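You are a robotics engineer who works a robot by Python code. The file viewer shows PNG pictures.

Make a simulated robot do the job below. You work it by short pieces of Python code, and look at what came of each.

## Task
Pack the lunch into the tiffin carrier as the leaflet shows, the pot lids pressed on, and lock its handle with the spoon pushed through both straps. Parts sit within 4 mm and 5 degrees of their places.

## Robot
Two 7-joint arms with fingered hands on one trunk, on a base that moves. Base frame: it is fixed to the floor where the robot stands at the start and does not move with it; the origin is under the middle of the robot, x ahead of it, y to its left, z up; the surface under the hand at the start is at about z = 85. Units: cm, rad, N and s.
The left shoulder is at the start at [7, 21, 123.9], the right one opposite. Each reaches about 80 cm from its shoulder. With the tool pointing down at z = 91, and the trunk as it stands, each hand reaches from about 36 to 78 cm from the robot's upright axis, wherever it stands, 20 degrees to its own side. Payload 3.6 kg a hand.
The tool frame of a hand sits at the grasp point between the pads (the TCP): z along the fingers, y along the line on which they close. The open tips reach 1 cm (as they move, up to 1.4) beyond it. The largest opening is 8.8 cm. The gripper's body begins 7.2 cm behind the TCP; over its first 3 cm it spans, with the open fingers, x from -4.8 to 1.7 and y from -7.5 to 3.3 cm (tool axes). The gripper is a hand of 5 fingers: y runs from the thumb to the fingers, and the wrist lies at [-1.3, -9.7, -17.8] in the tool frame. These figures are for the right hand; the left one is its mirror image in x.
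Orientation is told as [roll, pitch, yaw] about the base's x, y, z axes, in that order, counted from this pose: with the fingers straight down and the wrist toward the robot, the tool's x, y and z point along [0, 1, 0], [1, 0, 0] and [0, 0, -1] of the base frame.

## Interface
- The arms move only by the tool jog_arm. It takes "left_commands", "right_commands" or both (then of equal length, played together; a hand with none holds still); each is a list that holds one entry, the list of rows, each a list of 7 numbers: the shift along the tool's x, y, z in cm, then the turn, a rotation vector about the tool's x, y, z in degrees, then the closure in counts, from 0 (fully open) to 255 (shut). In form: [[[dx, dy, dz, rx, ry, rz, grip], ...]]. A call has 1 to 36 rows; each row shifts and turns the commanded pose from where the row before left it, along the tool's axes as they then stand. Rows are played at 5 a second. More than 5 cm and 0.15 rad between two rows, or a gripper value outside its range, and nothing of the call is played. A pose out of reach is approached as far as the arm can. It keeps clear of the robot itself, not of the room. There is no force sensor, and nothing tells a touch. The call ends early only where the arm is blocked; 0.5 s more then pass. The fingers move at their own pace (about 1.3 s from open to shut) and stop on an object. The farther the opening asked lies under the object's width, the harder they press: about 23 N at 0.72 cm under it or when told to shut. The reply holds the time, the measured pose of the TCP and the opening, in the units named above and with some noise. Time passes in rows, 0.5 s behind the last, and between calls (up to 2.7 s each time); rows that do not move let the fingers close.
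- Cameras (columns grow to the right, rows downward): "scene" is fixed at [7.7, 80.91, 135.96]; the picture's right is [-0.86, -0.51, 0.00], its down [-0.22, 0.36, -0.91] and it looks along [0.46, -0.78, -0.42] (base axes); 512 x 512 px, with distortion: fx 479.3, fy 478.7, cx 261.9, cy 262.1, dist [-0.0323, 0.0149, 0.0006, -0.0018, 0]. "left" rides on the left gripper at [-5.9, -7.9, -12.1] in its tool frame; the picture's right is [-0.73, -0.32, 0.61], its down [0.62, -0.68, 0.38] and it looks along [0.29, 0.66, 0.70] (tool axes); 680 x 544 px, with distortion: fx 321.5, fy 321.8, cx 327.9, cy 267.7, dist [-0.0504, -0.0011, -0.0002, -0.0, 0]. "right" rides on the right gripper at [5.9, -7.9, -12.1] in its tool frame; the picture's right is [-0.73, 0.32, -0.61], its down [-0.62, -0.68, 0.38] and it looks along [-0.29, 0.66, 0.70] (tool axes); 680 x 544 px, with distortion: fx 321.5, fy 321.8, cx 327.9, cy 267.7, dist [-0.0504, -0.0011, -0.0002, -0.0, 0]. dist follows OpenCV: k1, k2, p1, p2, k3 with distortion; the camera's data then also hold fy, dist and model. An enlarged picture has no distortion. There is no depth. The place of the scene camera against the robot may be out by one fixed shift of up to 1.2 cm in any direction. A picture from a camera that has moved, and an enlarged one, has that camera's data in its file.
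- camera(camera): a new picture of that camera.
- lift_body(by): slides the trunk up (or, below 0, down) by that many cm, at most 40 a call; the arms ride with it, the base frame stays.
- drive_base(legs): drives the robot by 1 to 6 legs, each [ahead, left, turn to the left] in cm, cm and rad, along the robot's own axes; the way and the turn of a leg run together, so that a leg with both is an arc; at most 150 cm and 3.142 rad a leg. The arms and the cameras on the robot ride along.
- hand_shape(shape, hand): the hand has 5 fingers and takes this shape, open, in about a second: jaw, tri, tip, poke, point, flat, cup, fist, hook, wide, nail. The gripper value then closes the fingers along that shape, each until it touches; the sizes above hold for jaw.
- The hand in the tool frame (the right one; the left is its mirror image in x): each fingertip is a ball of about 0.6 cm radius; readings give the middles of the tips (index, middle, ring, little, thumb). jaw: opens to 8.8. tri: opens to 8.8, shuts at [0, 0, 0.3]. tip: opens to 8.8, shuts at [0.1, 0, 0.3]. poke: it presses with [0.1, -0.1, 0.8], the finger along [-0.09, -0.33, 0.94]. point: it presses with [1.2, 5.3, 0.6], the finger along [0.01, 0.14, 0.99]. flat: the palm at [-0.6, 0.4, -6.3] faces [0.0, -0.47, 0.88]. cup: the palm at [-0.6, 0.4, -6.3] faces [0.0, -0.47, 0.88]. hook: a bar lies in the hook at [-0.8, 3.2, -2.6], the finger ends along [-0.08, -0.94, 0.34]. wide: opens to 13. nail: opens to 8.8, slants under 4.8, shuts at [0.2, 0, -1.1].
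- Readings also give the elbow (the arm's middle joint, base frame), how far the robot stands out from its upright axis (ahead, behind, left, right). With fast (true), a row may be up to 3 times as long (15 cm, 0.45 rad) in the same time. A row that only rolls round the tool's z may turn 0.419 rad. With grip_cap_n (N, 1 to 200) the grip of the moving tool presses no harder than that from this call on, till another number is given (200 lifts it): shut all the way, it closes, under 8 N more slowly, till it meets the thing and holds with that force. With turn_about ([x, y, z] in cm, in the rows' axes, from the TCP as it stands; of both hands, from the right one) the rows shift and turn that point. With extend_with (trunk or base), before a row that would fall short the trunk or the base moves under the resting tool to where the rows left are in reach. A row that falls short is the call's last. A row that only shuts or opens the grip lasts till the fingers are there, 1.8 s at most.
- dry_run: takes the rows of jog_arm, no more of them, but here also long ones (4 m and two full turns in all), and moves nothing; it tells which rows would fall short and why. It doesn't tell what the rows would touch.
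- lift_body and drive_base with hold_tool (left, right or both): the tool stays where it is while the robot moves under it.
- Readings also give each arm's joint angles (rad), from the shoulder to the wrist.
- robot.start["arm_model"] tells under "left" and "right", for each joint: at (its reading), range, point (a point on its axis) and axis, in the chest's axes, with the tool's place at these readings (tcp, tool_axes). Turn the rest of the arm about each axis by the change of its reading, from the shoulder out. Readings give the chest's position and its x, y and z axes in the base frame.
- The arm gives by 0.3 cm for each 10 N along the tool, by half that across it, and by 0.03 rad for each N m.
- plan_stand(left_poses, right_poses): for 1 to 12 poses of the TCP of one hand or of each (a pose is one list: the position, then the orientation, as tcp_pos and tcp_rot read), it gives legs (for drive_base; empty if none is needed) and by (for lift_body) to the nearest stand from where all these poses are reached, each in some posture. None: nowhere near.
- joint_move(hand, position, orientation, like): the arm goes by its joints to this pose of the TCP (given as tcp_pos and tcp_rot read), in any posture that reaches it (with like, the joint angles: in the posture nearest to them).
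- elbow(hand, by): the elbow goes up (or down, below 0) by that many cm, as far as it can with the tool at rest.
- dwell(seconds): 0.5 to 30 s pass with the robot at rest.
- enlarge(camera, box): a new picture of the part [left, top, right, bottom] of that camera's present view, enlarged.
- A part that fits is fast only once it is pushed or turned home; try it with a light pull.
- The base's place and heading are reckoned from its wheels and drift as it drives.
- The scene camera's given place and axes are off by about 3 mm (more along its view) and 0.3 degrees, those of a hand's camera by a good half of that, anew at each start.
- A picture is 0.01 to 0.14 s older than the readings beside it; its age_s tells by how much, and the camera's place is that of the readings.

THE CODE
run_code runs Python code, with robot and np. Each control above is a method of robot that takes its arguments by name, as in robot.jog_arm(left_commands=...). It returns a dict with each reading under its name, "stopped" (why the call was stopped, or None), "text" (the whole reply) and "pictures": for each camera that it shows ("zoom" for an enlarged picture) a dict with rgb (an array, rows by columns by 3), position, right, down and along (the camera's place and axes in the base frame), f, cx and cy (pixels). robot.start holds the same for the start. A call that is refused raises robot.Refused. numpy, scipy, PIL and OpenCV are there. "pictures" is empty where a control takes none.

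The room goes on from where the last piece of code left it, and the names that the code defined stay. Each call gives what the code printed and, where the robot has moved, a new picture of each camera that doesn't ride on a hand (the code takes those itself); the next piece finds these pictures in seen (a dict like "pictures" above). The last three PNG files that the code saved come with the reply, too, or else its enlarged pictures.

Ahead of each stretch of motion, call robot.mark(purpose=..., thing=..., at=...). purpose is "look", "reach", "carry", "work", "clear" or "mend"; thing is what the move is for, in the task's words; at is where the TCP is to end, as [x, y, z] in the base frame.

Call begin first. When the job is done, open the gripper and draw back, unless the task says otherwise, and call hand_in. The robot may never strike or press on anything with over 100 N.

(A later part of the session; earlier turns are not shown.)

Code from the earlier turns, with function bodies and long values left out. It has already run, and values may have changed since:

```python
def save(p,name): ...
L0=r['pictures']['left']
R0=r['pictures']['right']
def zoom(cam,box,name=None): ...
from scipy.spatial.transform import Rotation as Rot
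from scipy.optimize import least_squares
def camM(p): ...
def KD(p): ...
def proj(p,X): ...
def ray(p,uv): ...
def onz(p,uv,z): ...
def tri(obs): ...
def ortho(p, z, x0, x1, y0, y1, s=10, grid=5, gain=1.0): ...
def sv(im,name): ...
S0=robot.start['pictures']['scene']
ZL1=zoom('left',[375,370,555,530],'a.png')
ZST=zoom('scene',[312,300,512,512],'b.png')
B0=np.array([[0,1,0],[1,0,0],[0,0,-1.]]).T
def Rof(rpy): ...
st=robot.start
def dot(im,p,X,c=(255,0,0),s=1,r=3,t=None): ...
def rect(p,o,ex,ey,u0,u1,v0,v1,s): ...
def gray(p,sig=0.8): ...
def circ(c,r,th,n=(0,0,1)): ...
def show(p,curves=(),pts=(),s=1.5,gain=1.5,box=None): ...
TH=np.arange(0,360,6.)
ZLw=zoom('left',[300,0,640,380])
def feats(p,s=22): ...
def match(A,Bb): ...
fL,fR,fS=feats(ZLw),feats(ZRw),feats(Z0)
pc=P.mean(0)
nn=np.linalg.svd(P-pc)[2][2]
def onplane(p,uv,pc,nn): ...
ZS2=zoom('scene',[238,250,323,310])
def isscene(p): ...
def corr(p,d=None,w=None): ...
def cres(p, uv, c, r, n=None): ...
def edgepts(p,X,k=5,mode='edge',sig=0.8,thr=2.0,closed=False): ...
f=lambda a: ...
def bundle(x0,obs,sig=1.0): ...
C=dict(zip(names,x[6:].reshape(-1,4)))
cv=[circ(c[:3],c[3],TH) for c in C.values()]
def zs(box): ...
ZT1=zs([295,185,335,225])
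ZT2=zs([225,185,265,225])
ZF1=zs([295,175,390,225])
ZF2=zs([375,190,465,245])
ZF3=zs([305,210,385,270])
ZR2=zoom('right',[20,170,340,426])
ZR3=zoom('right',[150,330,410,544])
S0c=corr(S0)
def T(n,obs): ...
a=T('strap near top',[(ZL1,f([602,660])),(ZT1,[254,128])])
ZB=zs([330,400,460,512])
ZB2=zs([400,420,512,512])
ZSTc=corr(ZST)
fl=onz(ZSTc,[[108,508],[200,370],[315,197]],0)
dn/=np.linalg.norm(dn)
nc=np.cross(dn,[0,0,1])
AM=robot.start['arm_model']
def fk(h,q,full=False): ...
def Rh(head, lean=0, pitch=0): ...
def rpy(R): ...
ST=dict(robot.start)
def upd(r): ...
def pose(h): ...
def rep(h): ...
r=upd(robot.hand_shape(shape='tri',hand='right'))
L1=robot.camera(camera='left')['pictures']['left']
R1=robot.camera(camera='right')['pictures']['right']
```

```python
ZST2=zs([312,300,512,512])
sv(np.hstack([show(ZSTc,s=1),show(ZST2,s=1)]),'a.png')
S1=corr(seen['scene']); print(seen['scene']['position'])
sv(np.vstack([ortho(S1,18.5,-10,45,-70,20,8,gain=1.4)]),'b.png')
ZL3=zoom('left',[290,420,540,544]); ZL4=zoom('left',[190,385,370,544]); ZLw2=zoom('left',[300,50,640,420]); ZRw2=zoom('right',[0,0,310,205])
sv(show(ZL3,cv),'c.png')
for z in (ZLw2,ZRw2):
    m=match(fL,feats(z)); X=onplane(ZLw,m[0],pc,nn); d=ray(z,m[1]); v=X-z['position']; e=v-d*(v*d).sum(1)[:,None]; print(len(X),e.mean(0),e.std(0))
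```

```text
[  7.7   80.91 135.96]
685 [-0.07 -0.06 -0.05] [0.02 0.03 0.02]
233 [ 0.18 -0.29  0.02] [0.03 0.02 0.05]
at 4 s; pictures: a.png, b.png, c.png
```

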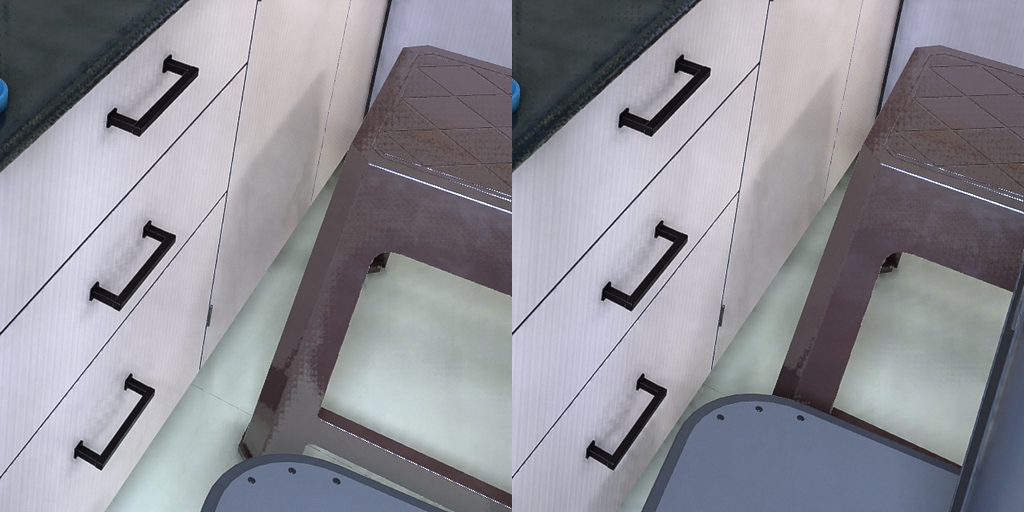

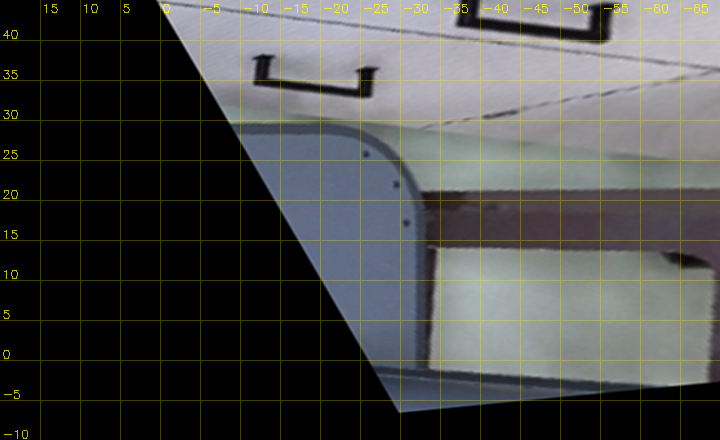

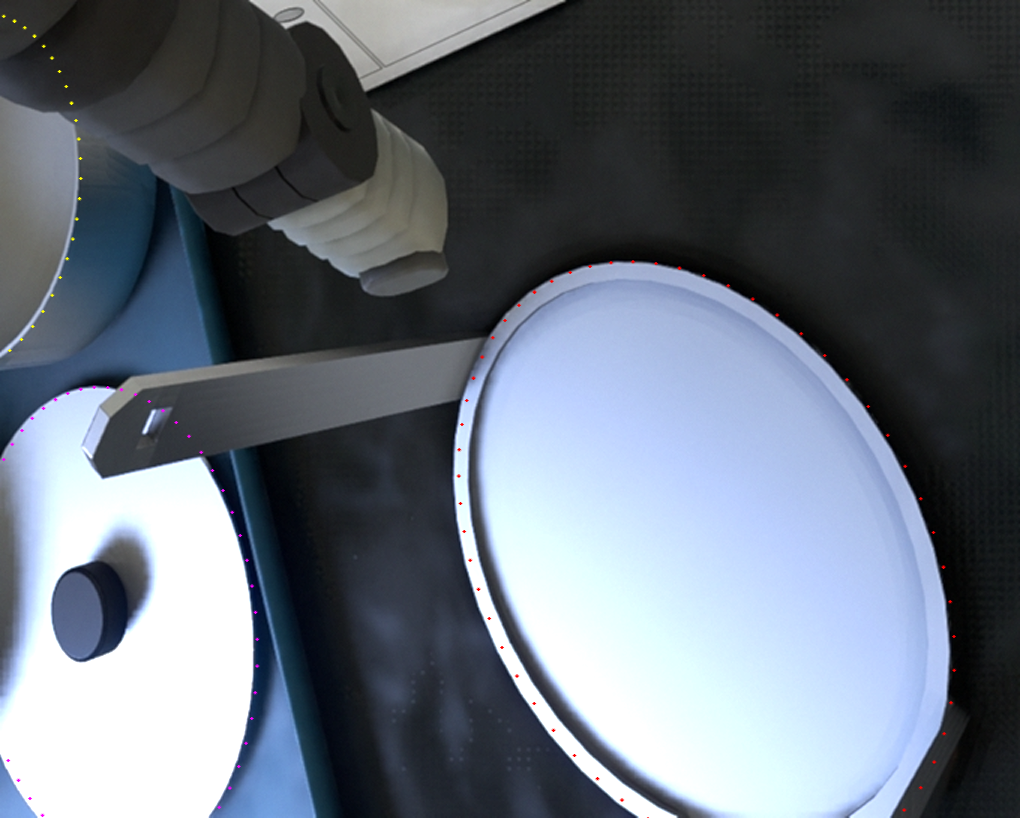

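```python
CMD={h:pose(h) for h in('left','right')}; GR={'left':0,'right':0}
def slerp(Ra,Rb,t): return Ra@Rot.from_rotvec(Rot.from_matrix(Ra.T@Rb).as_rotvec()*t).as_matrix()
def ang(Ra,Rb): return np.linalg.norm(Rot.from_matrix(Ra.T@Rb).as_rotvec())
def mix(a,b,t): return (a[0]+(b[0]-a[0])*t,slerp(a[1],b[1],t),a[2]+(b[2]-a[2])*t)
def W_(p=None,R=None,g=None,r=3.0,v=4.6,w=0.14): return dict(p=p,R=R,g=g,r=r,v=v,w=w)
def plan(h,wps,acc=0.4,start=None):
    K=[(CMD[h][0].copy(),CMD[h][1].copy(),float(GR[h]))] if start is None else [start]
    for w in wps:
        K.append((K[-1][0] if w['p'] is None else np.array(w['p'],float),K[-1][1] if w['R'] is None else w['R'],K[-1][2] if w['g'] is None else float(w['g'])))
    n=len(wps); ln=[max(np.linalg.norm(K[i+1][0]-K[i][0]),ang(K[i][1],K[i+1][1])*33,1e-6) for i in range(n)]
    D=[K[0]]; V=[]; cur=K[0]
    for i in range(n):
        r=min(wps[i]['r'],ln[i]*.5,ln[i+1]*.5) if i<n-1 else 0
        e=mix(K[i],K[i+1],1-r/ln[i]); m=max(4,int(ln[i]*3))
        for t in np.linspace(0,1,m+1)[1:]: D.append(mix(cur,e,t)); V.append((wps[i]['v'],wps[i]['w']))
        cur=e
        if r>0:
            b=mix(K[i+1],K[i+2],r/ln[i+1])
            for t in np.linspace(0,1,13)[1:]:
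                D.append(mix(mix(e,K[i+1],t),mix(K[i+1],b,t),t)); j=i if t<=.5 else i+1; V.append((wps[j]['v'],wps[j]['w']))
            cur=b
    dp=np.array([np.linalg.norm(D[i+1][0]-D[i][0]) for i in range(len(V))]); da=np.array([ang(D[i][1],D[i+1][1]) for i in range(len(V))]); V=np.array(V)
    ds=np.maximum(np.maximum(dp,da*33),1e-7); vl=ds/np.maximum(np.maximum(dp/V[:,0],da/V[:,1]),1e-9)
    u=np.r_[0.25,np.minimum(vl[1:],vl[:-1]),0.2]; A=acc*4.6
    for i in range(len(ds)): u[i+1]=min(u[i+1],np.sqrt(u[i]**2+2*A*ds[i]))
    for i in range(len(ds))[::-1]: u[i]=min(u[i],np.sqrt(u[i+1]**2+2*A*ds[i]))
    t=np.r_[0,np.cumsum(ds/np.minimum((u[1:]+u[:-1])/2,vl))]; N=max(1,int(np.ceil(t[-1]-1e-6)))
    out=[]
    for k in range(1,N+1):
        s=np.interp(t[-1]*k/N,t,np.arange(len(t))); i=min(int(s),len(D)-2); out.append(mix(D[i],D[i+1],s-i))
    return out
def rows(h,path):
    p,R=CMD[h]; out=[]
    for P,RR,g in path:
        out.append([float(x) for x in np.r_[R.T@(P-p),np.degrees(Rot.from_matrix(R.T@RR).as_rotvec())]]+[int(round(g))]); p,R=P,RR
    return out
def play(left=None,right=None,**kw):
    ps={h:list(p) for h,p in(('left',left),('right',right)) if p is not None}; N=max(len(p) for p in ps.values())
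    for p in ps.values(): p+= [p[-1]]*(N-len(p))
    for i in range(0,N,36):
        r=upd(robot.jog_arm(**{h+'_commands':[rows(h,p[i:i+36])] for h,p in ps.items()},**kw))
        for h,p in ps.items():
            e=p[i:i+36][-1]; CMD[h]=(e[0].copy(),e[1].copy()); GR[h]=int(round(e[2]))
        if r.get('stopped'):
            for h in ps: CMD[h]=pose(h)
            break
    for h in ps:
        P,R=pose(h); print(h,N,'rows; meas',P,'err',P-CMD[h][0],'rot err',np.degrees(Rot.from_matrix(R@CMD[h][1].T).as_rotvec()),'w',ST[h+'_grip_width'],'t',ST['clock'])
    return r
def go(h,wps,acc=0.4,**kw): return play(**{h:plan(h,wps,acc)},**kw)
def grip(h,g,n=1,**kw): return play(**{h:[(CMD[h][0],CMD[h][1],g)]*n},**kw)
def dry(h,wps):
    path=plan(h,wps); k=int(np.ceil(len(path)/36)); path=path[::-1][::k][::-1]
    r=robot.dry_run(**{h+'_commands':[rows(h,path)]}); print(len(path),'x',k,r['text']); return r
def cam(c):
    p=robot.camera(camera=c)['pictures'][c]; return corr(p) if c=='scene' else p
def G(w): return float(np.clip(255*(1-w/8.8),0,255))
def U(a): return np.array([np.cos(np.radians(a)),np.sin(np.radians(a)),0])
UP=np.array([0,0,1.])
hd=-12; t1=C['t1'][:3]; pg=t1-6.99*U(hd)
wp=[W_([55,20,113],Rh(hd*.7,0,10),G(5),r=14),W_(pg+3.0*UP,Rh(hd,0,15),G(2.6))]
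dry('left',wp)
```

```text
16 x 1 every row is in reach
left fingertips at the last pose, as now bent (base frame): [[58.1, 35.1, 94.8], [58.5, 36.4, 94.8], [58.8, 37.8, 95.0], [58.4, 39.2, 96.5], [48.8, 37.6, 92.4]]
at 4 s; pictures: scene
```

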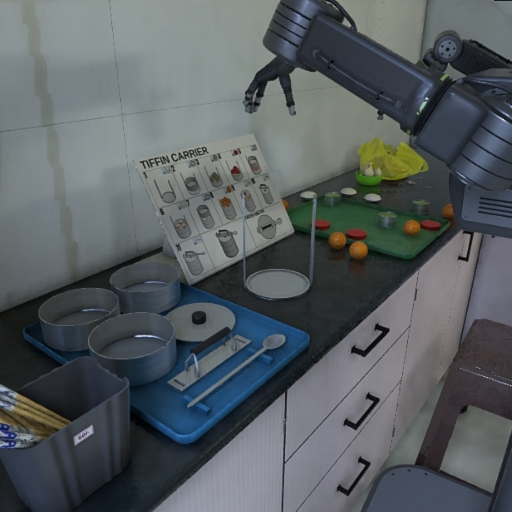

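```python
robot.mark(purpose='reach',thing='first tier',at=list(pg-2.5*UP))
go('left',wp); rep('left'); print(ST['left_fingertips'])
def around(P,half,c='scene'):
    p=cam(c); u=proj(p,P); d=(np.array(P)-p['position'])@camM(p)[2]; k=half*p['f']/d
    Hh,Ww=p['rgb'].shape[:2]
    b=[int(max(0,u[0]-k)),int(max(0,u[1]-k)),int(min(Ww,u[0]+k)),int(min(Hh,u[1]+k))]
    z=zoom(c,b); return corr(z) if c=='scene' else z
def tool(h,X): P,R=pose(h); return P+np.array(X,float)@R.T
z=around(tool('left',[0,-4,-8]),15); z1=z
sv(show(z,[tool('left',ST['left_fingertips']),tool('left',[[1.3,-9.7,-17.8],[-5.9,-7.9,-12.1]])],s=2),'a.png')
L2=cam('left'); sv(show(L2,cv,s=1.3),'b.png')
z=around(tool('right',[0,-3,-8]),15); sv(show(z,[tool('right',ST['right_fingertips']),tool('right',[[-1.3,-9.7,-17.8],[5.9,-7.9,-12.1]])],s=2),'c.png')
```

```text
left 16 rows; meas [53.54 36.58 93.65] err [ 0.02 -0.04 -0.07] rot err [-0.11  0.3   0.04] w 2.5 t 8.7
left pos [53.54 36.58 93.65] rpy [ -0.17 -14.73 -11.92] w 2.5 q [ 1.87  1.61 -2.39  1.88  0.96 -0.2   0.49] elb [ 14.73  45.84 122.78] t 8.7
[[-0.53, 1.99, 0.26], [0.86, 1.81, 0.35], [2.28, 1.86, 0.03], [3.62, 2.14, -1.0], [0.02, -1.96, 0.28]]
at 9 s; pictures: scene, a.png, b.png, c.png
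```

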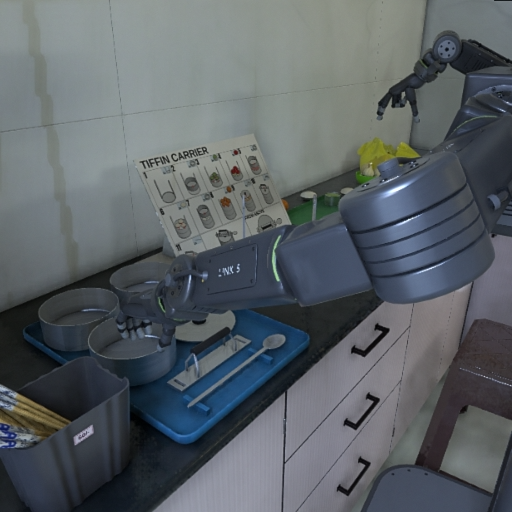

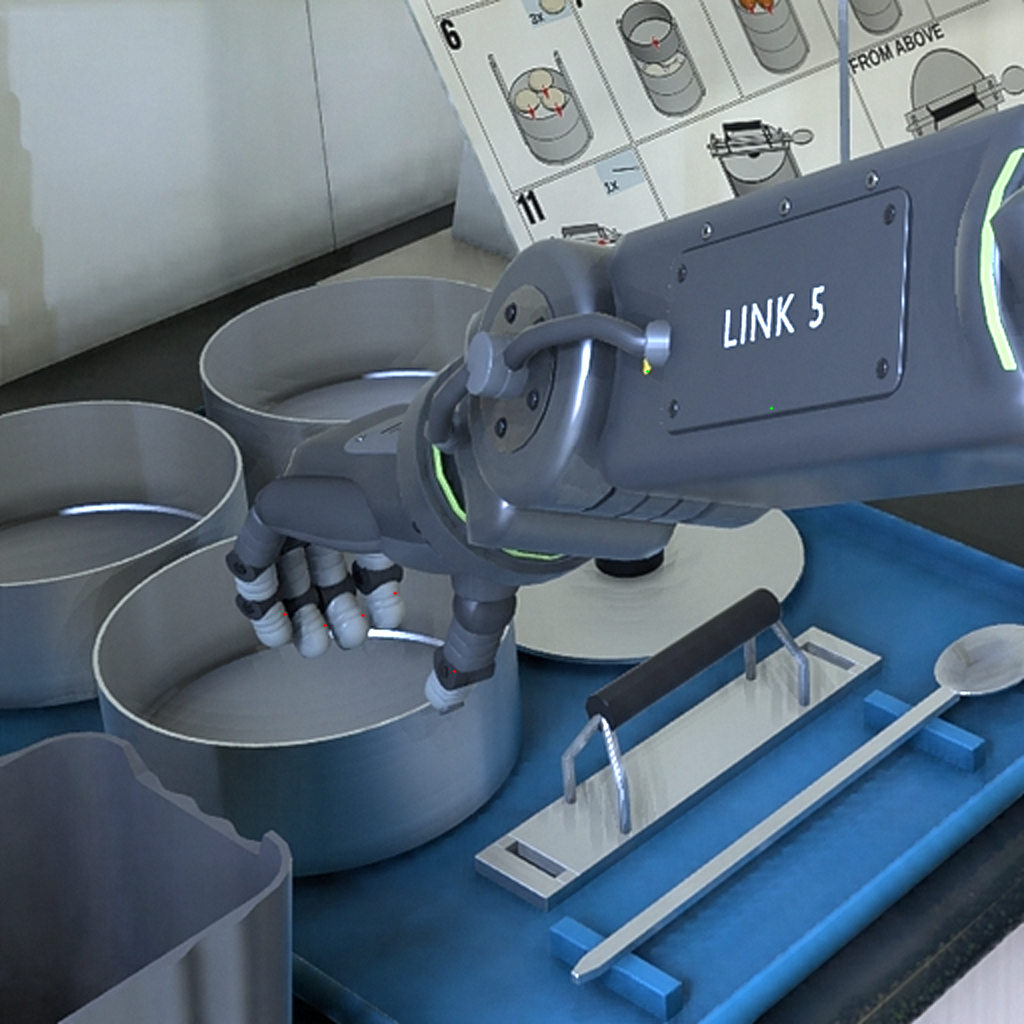

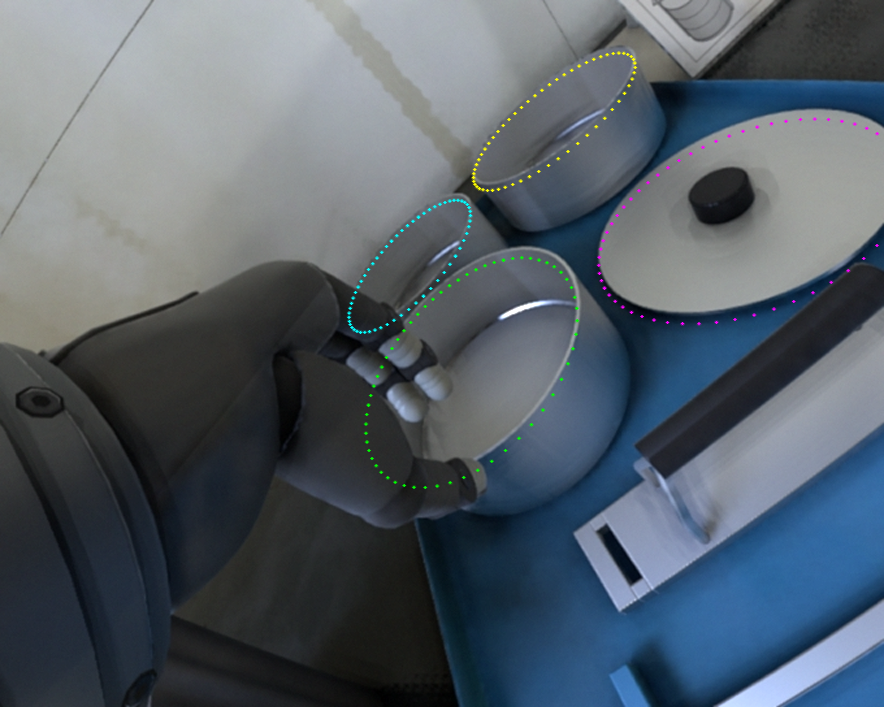

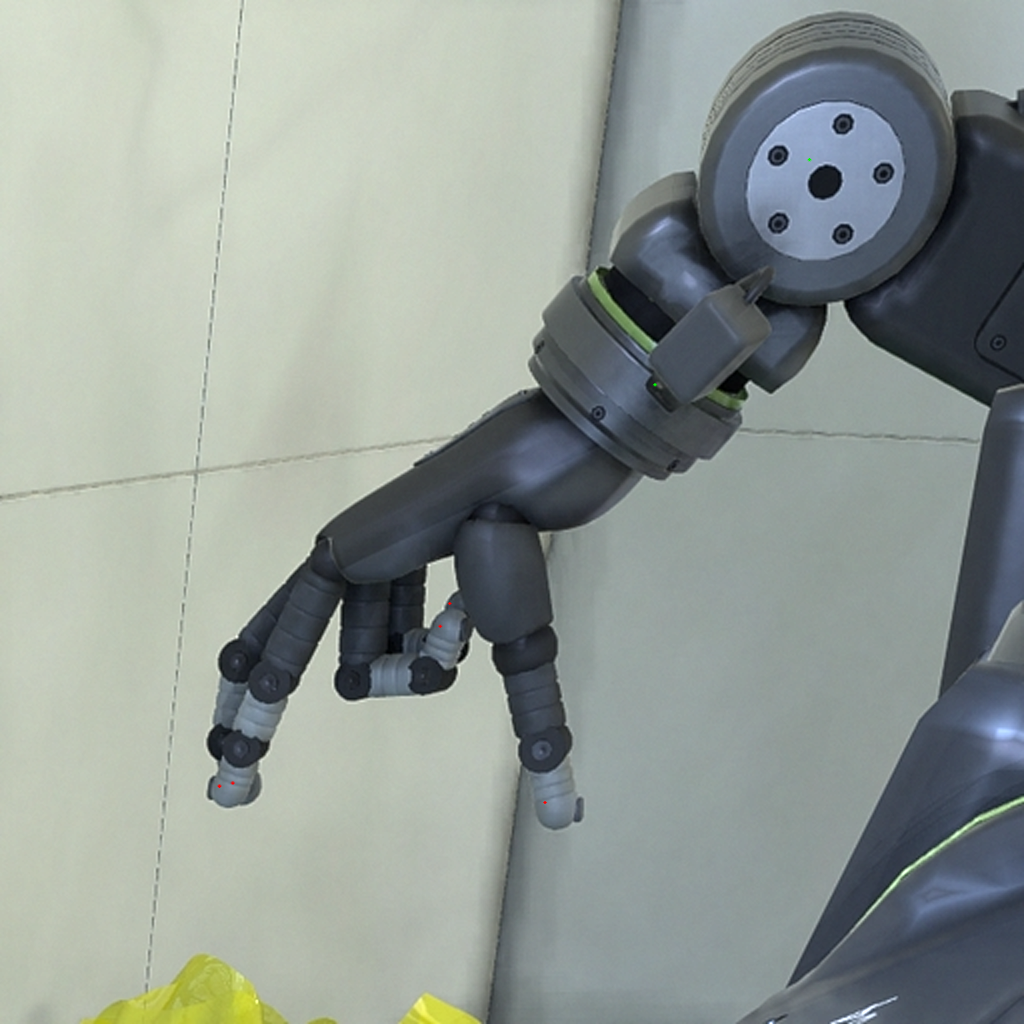

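```python
def moved(p,d,w):
    q=dict(p); M=camM(p)@Rot.from_rotvec(w).as_matrix().T
    q['position']=np.array(p['position'])+d; q['right'],q['down'],q['along']=M; return q
def localize(pics,circs,ks=(8,5,3,2),d0=np.zeros(3),w0=np.zeros(3),sw=0.006,verbose=True):
    # circs: (centre, r, mode, thetas). Returns shift and turn of the camera (about its own place)
    x=np.r_[d0,w0]
    for k in ks:
        ob=[]
        for p in pics:
            pm=moved(p,x[:3],x[3:]); sc=p['f']/321.5
            for c,r,m,th in circs:
                e=edgepts(pm,circ(c,r,th),k*max(1,sc*.6),m,sig=0.8*max(1,sc*.5))
                if len(e)>2: ob.append((p,e,np.array(c),r,sc))
        def F(x): return np.concatenate([x[:3]/0.7,(x[3:]-w0)/sw]+[cres(moved(p,x[:3],x[3:]),e,c,r)/(0.35*sc**.5*(k/2)) for p,e,c,r,sc in ob])
        s=least_squares(F,x,loss='cauchy'); x=s.x
    if verbose: print('cam shift',x[:3],'turn deg',np.degrees(x[3:]),'n',len(s.fun),'med',np.median(np.abs(s.fun)))
    return x[:3],x[3:]
def tcperr(h,p,d,w):
    P,R=pose(h); return d+np.cross(w,P-p['position'])
ZZ=zoom('left',[250,20,680,400])
cs=[(C['t1'][:3],6.99,'ridge',TH),(C['t2'][:3],6.99,'ridge',TH),(C['lid'][:3],7.06,'edge',np.arange(-130,100,5.)),(C['t3'][:3],6.99,'ridge',np.arange(-130,20,6.))]
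d,w=localize([ZZ],cs,d0=np.array([0.3,0,-0.4])); print(tcperr('left',ZZ,d,w))
sv(show(moved(ZZ,d,w),cv+[tool('left',ST['left_fingertips'])+tcperr('left',ZZ,d,w)]),'a.png')
e=tcperr('left',ZZ,d,w)
z=around(tool('left',[0,0,-2]),7); sv(show(z,[tool('left',ST['left_fingertips'])+e],s=2),'b.png')
```

```text
cam shift [-0.22  0.48 -0.24] turn deg [ 0.01  0.04 -0.19] n 165 med 0.3368381152707627
[-0.21  0.45 -0.24]
at 9 s; pictures: a.png, b.png
```

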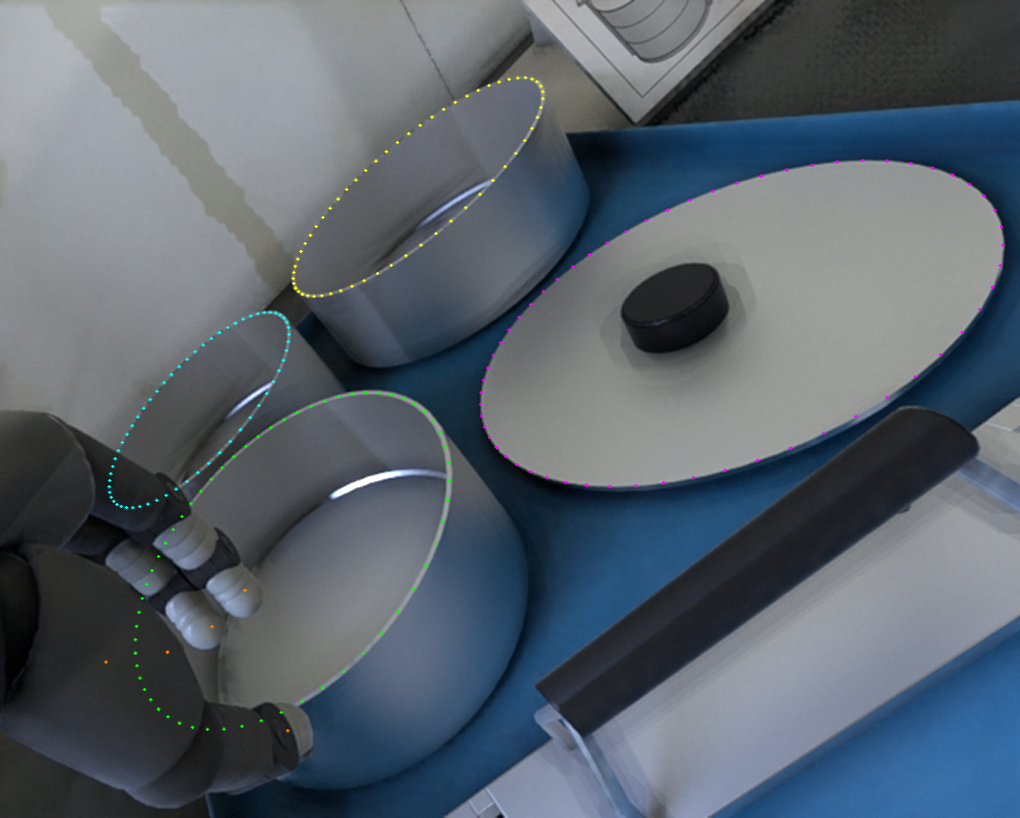

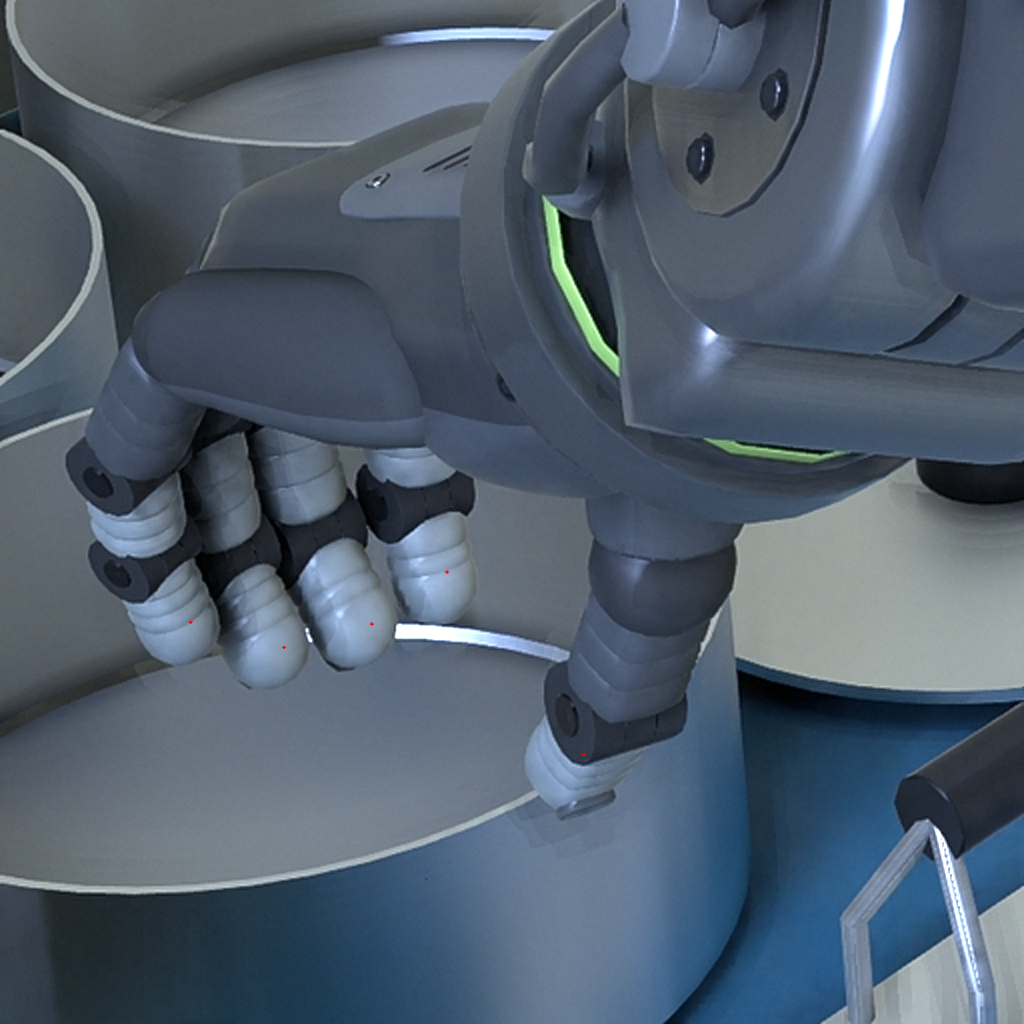

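```python
def rimgrip(c,hd,pitch,depth,xo=0.8):
    R=Rh(hd,0,pitch); P=np.array(c)-xo*U(hd+90)-np.sqrt(6.99**2-xo**2)*U(hd)-depth*UP
    return P-R@[0,0,0.3],R
eL=np.array([0,0.55,-0.25])
P,R=rimgrip(t1,-12,20,3.8); P=P-eL
robot.mark(purpose='reach',thing='first tier',at=list(P))
go('left',[W_(P+4.8*UP,R,G(2.1),r=1.0),W_(P,R,G(2.1),v=1.8)])
grip('left',255); print(ST['left_fingertips'])
z=around(tool('left',[0,4,0]),11); sv(show(z,cv,s=2),'b.png')
ZZ=zoom('left',[200,100,600,480]); sv(show(moved(ZZ,d,w),cv),'a.png')
```

```text
left 5 rows; meas [53.44 35.38 87.64] err [0.14 0.09 0.19] rot err [0.17 0.03 0.26] w 2.04 t 10.3
left 1 rows; meas [53.39 35.18 87.5 ] err [ 0.09 -0.11  0.05] rot err [0.19 0.37 0.29] w 0.0 t 12.1
[[-0.49, 0.37, 0.35], [0.88, 0.36, 0.2], [2.32, 0.39, -0.03], [3.58, 1.45, -1.01], [-0.13, -0.71, 0.21]]
at 12 s; pictures: scene, b.png, a.png
```

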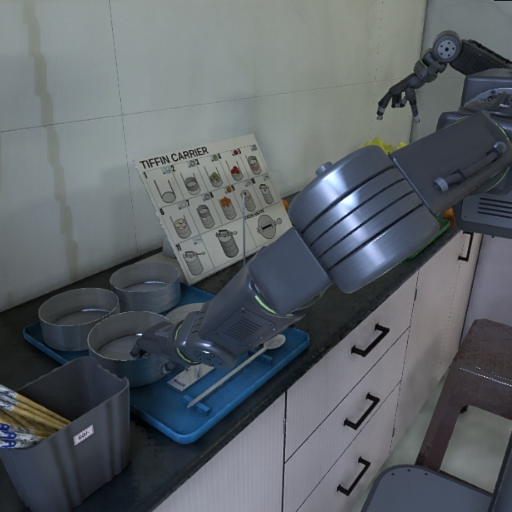

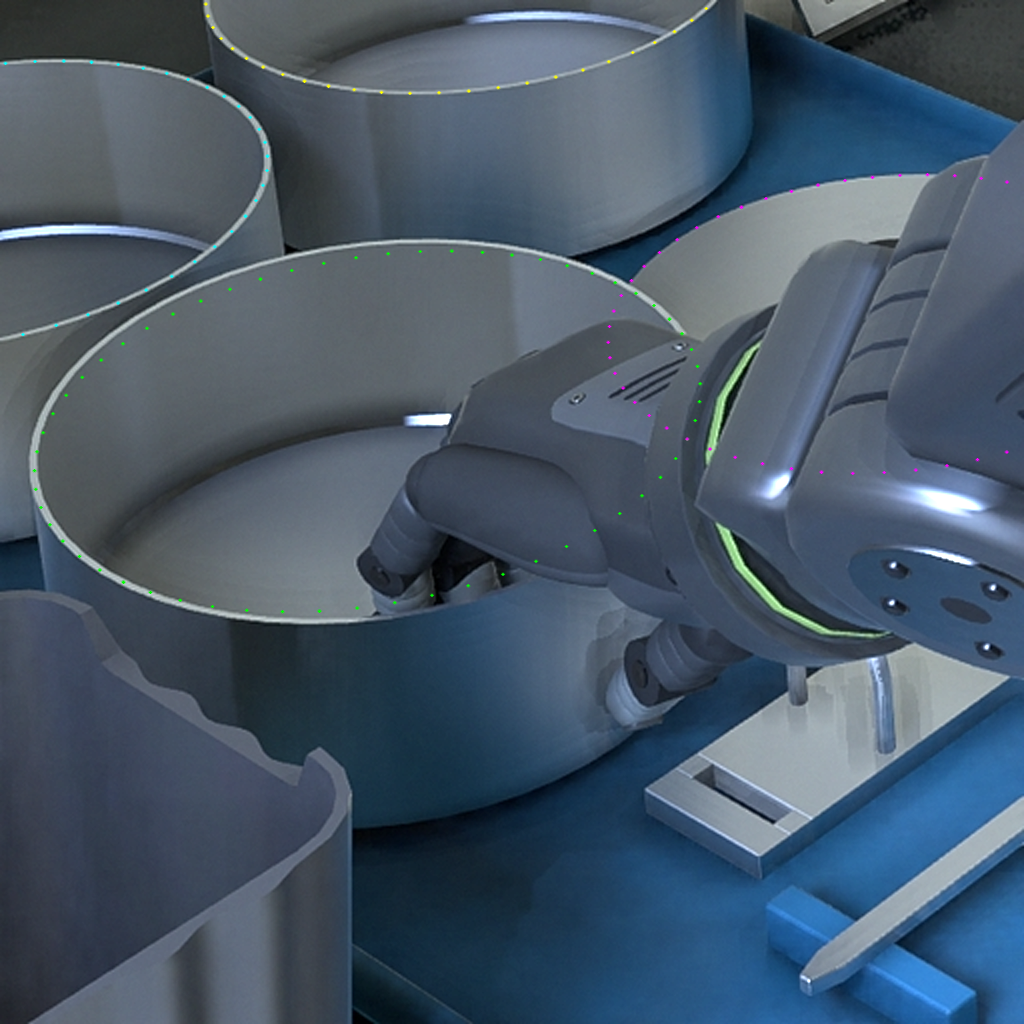

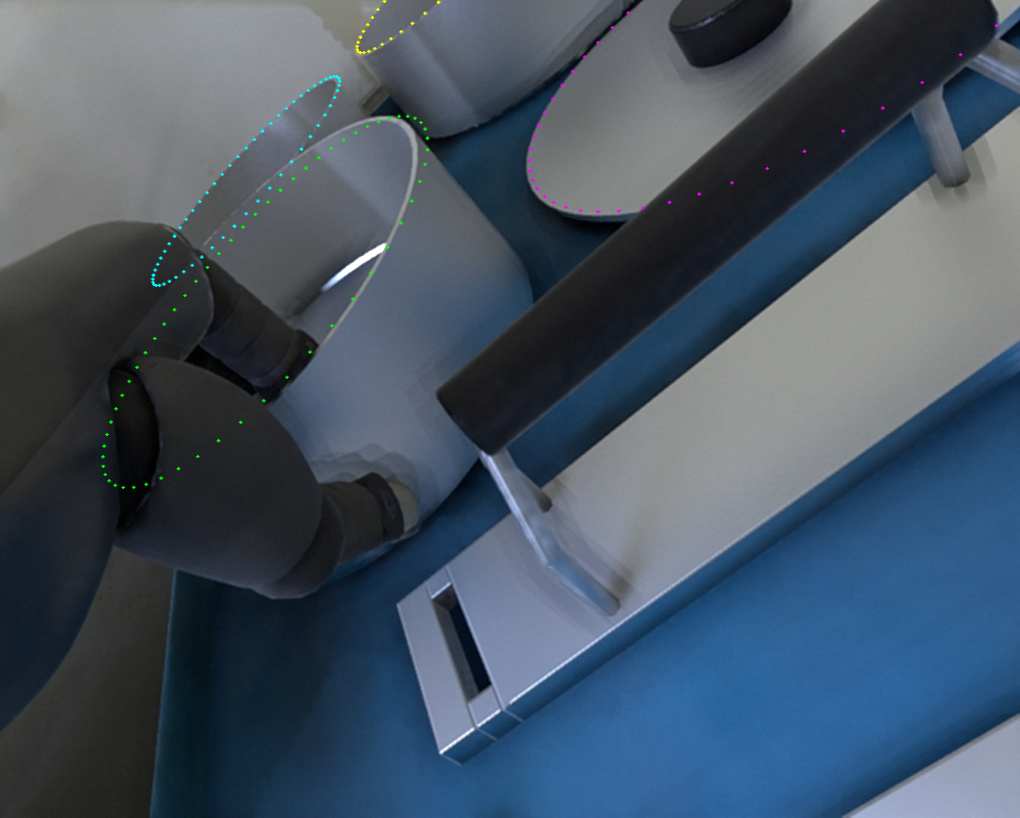

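```python
robot.mark(purpose='carry',thing='first tier',at=[49.6,3,87.5])
P0=CMD['left'][0]
go('left',[W_(P0+3*UP,v=1.5,r=1),W_(P0+[-0.5,-1.5,10],v=3)]); print(ST['left_fingertips'])
zS=around(tool('left',[0,4,0]),12); sv(show(zS,s=1.5),'b.png')
ZZ=zoom('left',[200,100,600,480]); sv(show(ZZ),'a.png')
```

```text
left 6 rows; meas [52.71 33.7  97.53] err [-0.09 -0.09  0.08] rot err [ 0.   0.  -0.2] w 0.0 t 14.0
[[-0.49, 0.37, 0.35], [0.88, 0.36, 0.2], [2.3, 0.21, -0.03], [3.53, 1.01, -1.11], [-0.13, -0.71, 0.21]]
at 14 s; pictures: scene, b.png, a.png
```

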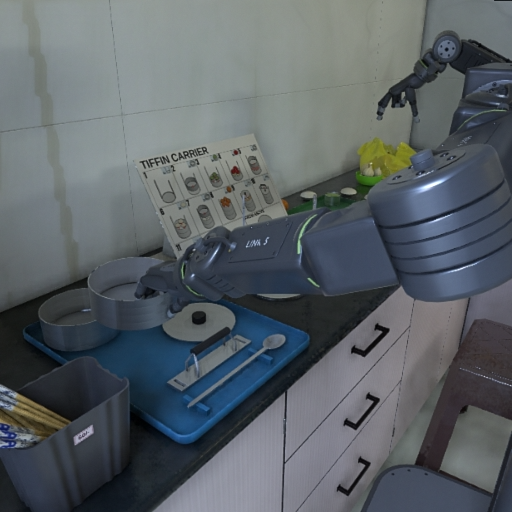

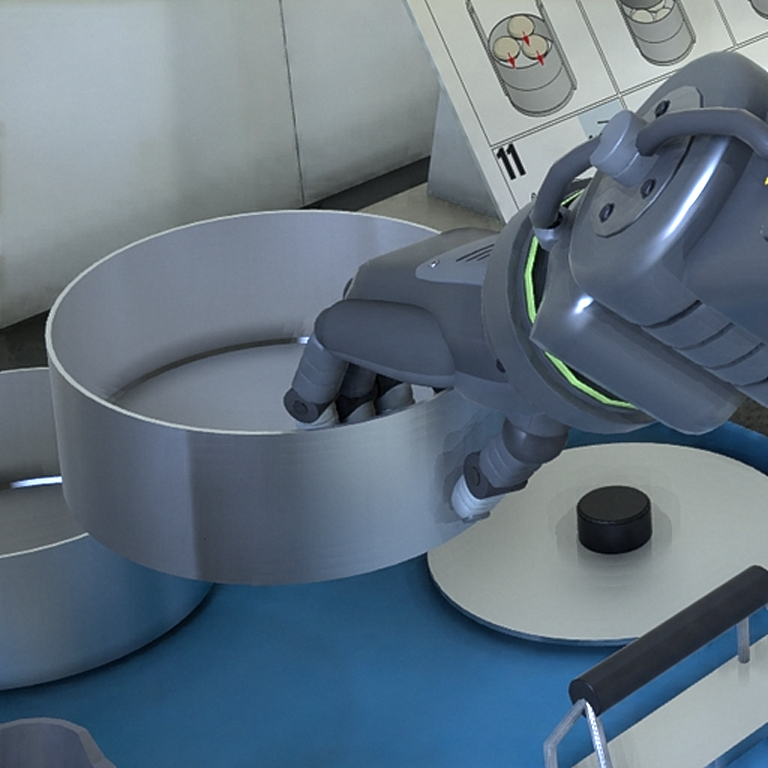

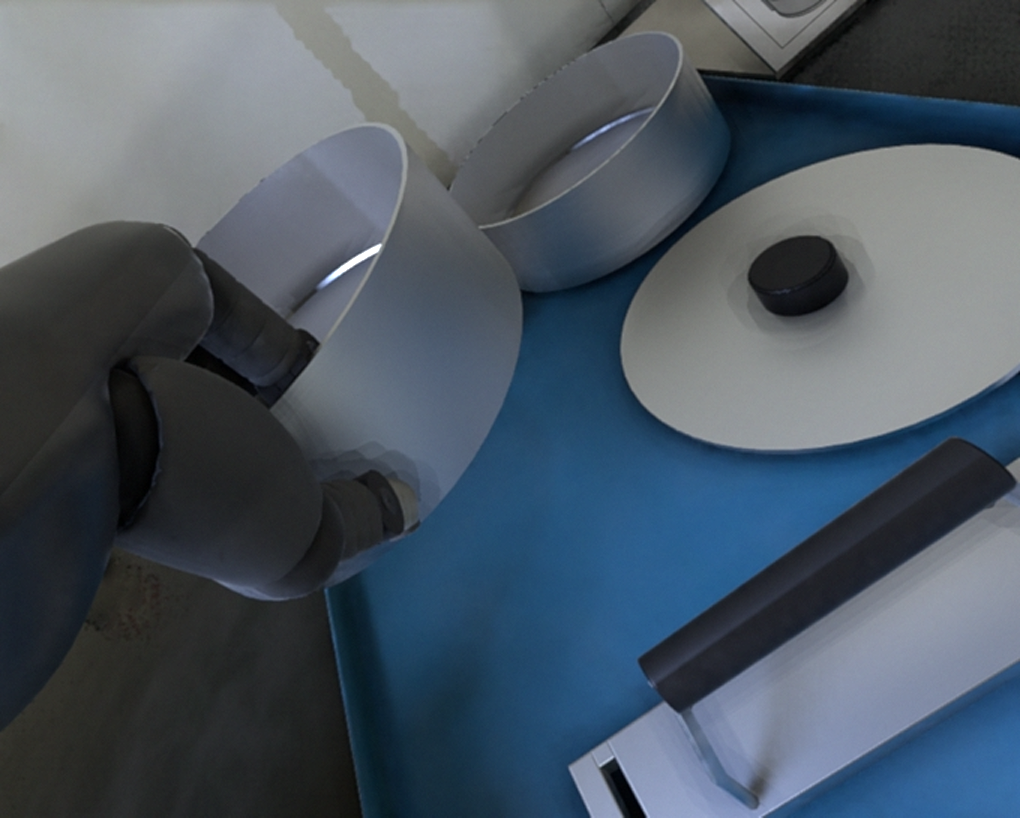

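```python
def nvec(a): n=np.array([a[0],a[1],1.]); return n/np.linalg.norm(n)
def fitcirc(pics,c0,r,n0=(0,0),mode='ridge',th=TH,ks=(8,5,3,2),free_r=False,tilt=True,zfix=None,manual=None,verbose=True):
    x=np.r_[c0,n0,r].astype(float); xi=x.copy()
    its=([None] if manual else [])+list(ks)
    for k in its:
        if k is None: ob=[(p,np.array(u,float),2.) for p,u in manual]
        else:
            ob=[]
            for i,p in enumerate(pics):
                t=th[i] if isinstance(th,list) else th
                e=edgepts(p,circ(x[:3],x[5],t,nvec(x[3:5])),k,mode,sig=1.0)
                if len(e)>2: ob.append((p,e,0.25*k))
        def F(x):
            return np.concatenate([(x[:3]-xi[:3])/2.0,(x[3:5]-xi[3:5])/(0.3 if tilt else 1e-4),[(x[5]-r)/(1 if free_r else 1e-3)],[0 if zfix is None else (x[2]-zfix)/1e-3]]+[cres(p,e,x[:3],x[5],nvec(x[3:5]))/s for p,e,s in ob])
        def F2(x):
            v=F(x); v[7:]=np.sign(v[7:])*np.sqrt(np.log1p(v[7:]**2)); return v
        s=least_squares(F if k is None else F2,x); x=s.x
    if verbose: print('circle',x[:3],'tilt deg',np.degrees(x[3:5]),'r %.3f'%x[5],'n',[len(e) for _,e,_ in ob],'med %.2f'%np.median(np.abs(F(x)[7:])))
    return x[:3],nvec(x[3:5]),x[5]
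d,w=localize([ZZ],[(C['t2'][:3],6.99,'ridge',TH),(C['lid'][:3],7.06,'edge',np.arange(-60,140,5.))],d0=d,w0=w); eL=tcperr('left',ZZ,d,w); print(eL)
ZZm=moved(ZZ,d,w)
c,n,_=fitcirc([zS,ZZm],t1+[-0.5,-1.5,10],6.99,manual=[(zS,f([(48,340),(100,262),(200,220),(300,211),(420,225),(100,404),(200,429),(300,430),(430,397)])),(ZZm,f([(210,235),(290,160),(370,124),(406,160),(380,250),(330,332),(275,403)]))],ks=(3,2))
fitcirc([zS],c,6.99,n[:2],ks=(3,2)); fitcirc([ZZm],c,6.99,n[:2],ks=(3,2))
cv2_=[circ(c,6.99,TH,n),circ(c-5.3*n,7.06,TH,n)]
sv(show(zS,cv2_),'b.png'); sv(show(ZZm,cv2_+cv),'a.png')
P,R=pose('left'); print('in tool',R.T@(c-P-eL),R.T@n)
```

```text
cam shift [-0.25  0.39 -0.08] turn deg [-0.09 -0.04 -0.2 ] n 90 med 0.0672134816390281
[-0.24  0.33 -0.07]
circle [ 59.05  34.24 101.3 ] tilt deg [-4.52  0.11] r 6.990 n [44, 25] med 0.33
circle [ 59.33  34.03 101.14] tilt deg [-4.58  0.21] r 6.990 n [44] med 0.28
circle [ 58.45  34.36 101.47] tilt deg [-4.2  0.1] r 6.990 n [24] med 0.42
in tool [ 1.6   7.32 -1.43] [-0.01  0.27 -0.96]
at 14 s; pictures: b.png, a.png
```

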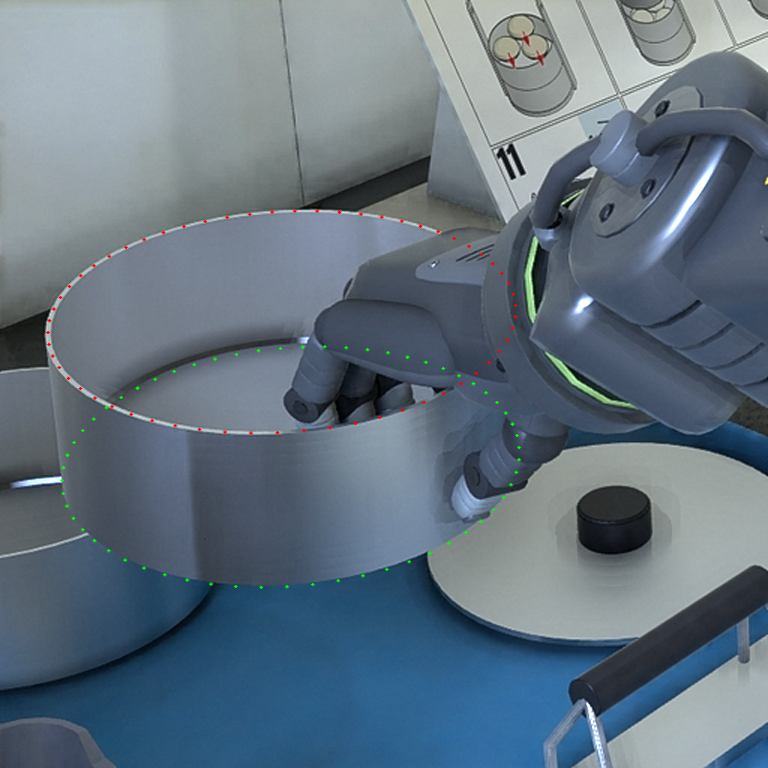

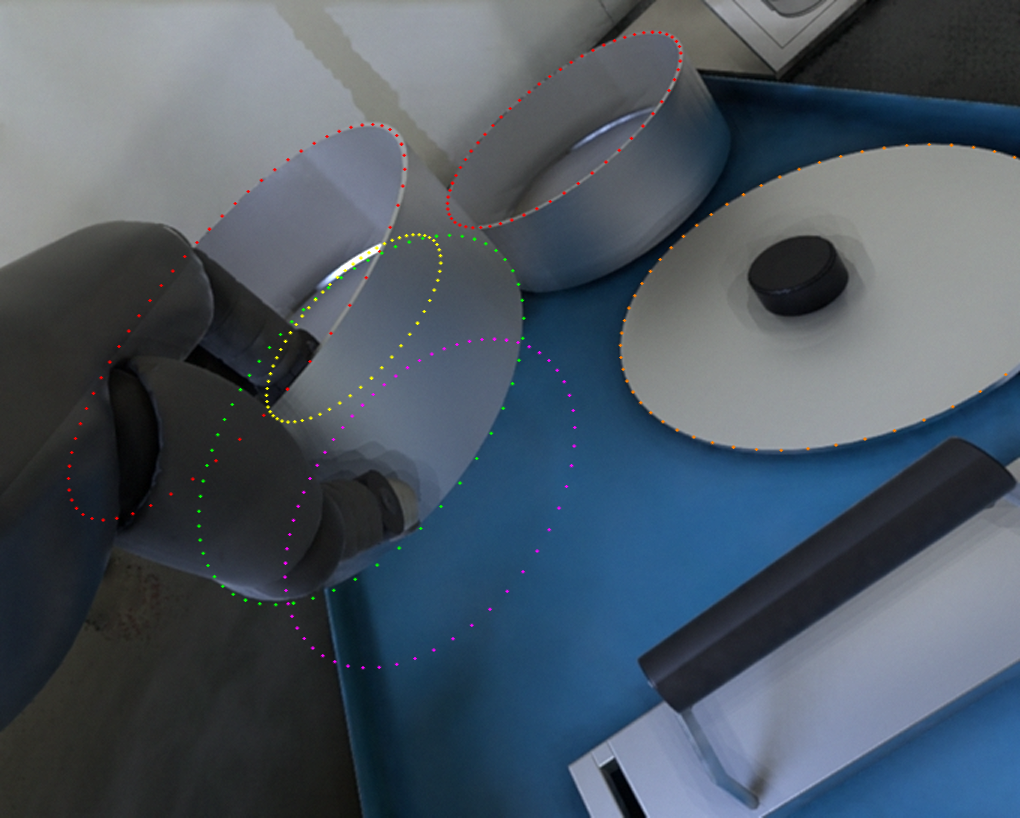

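```python
def align(a,b):
    a=a/np.linalg.norm(a); b=b/np.linalg.norm(b); v=np.cross(a,b); s=np.linalg.norm(v)
    return np.eye(3) if s<1e-9 else Rot.from_rotvec(v/s*np.arctan2(s,a@b)).as_matrix()
def holdpose(ct,nt,cw,Rg):
    R=align(Rg@nt,UP)@Rg; return np.array(cw)-R@ct,R
P,R=pose('left'); ct=R.T@(c-P-eL); nt=R.T@n
FC=C['ring'][:3].copy(); AS=33.6
hd=AS-90
Pa,Ra=holdpose(ct,nt,FC*[1,1,0]-15*U(hd)+99*UP,Rh(hd+8,0,16)); Pb,Rb=holdpose(ct,nt,FC*[1,1,0]-5.0*U(hd)+93.2*UP,Rh(hd,0,16))
wp=[W_(Pa-eL,Ra,r=6),W_(Pb-eL,Rb,v=3)]
r=dry('left',wp); print(Pa,Pb)
```

```text
11 x 1 every row is in reach
left fingertips at the last pose, as now bent (base frame): [[45.8, 4.9, 89.8], [46.9, 5.8, 89.9], [48.0, 6.7, 90.0], [49.3, 7.1, 91.3], [45.5, 6.1, 89.6]]
[39.58 13.54 95.68] [45.71  5.96 89.88]
at 14 s; pictures: scene
```

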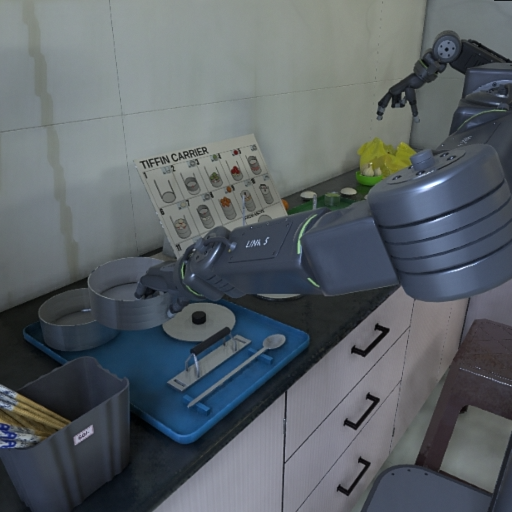

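```python
go('left',wp); rep('left')
def strap(sgn,fc=None,a=None):
    fc=FC if fc is None else fc; a=AS if a is None else a
    u=U(a)*sgn; v=U(a+90); out=[]
    for rr in (7.3,7.7):
        for s in (-1,1):
            out+=[np.r_[(fc+u*rr+v*s*1.15)[:2],z] for z in np.arange(85,104.9,0.9)]
            out+=[np.r_[(fc+u*rr+v*s*0.5)[:2],105.9]]
    return np.array(out)
def fr(): return [circ(FC,7.25,TH),strap(1),strap(-1)]
P,R=pose('left'); cw=P+eL+R@ct; nw=R@nt
zS=around(FC+[0,0,9],14); sv(show(zS,fr()+[circ(cw,6.99,TH,nw)],s=2),'b.png')
ZZ=zoom('left',[230,40,680,440]); sv(show(moved(ZZ,d,w),fr()+[circ(cw,6.99,TH,nw),circ(cw-5.2*nw,7.06,TH,nw)]),'a.png')
```

```text
left 11 rows; meas [45.86  5.73 89.87] err [-0.09  0.1  -0.09] rot err [ 0.07 -0.04 -0.43] w 0.0 t 17.5
left pos [45.86  5.73 89.87] rpy [ -0.8  -15.53 -56.61] w 0.0 q [ 1.29  1.11 -2.02  2.18  0.23 -0.27  0.93] elb [ 28.41  41.65 119.25] t 17.5
at 17 s; pictures: scene, b.png, a.png
```

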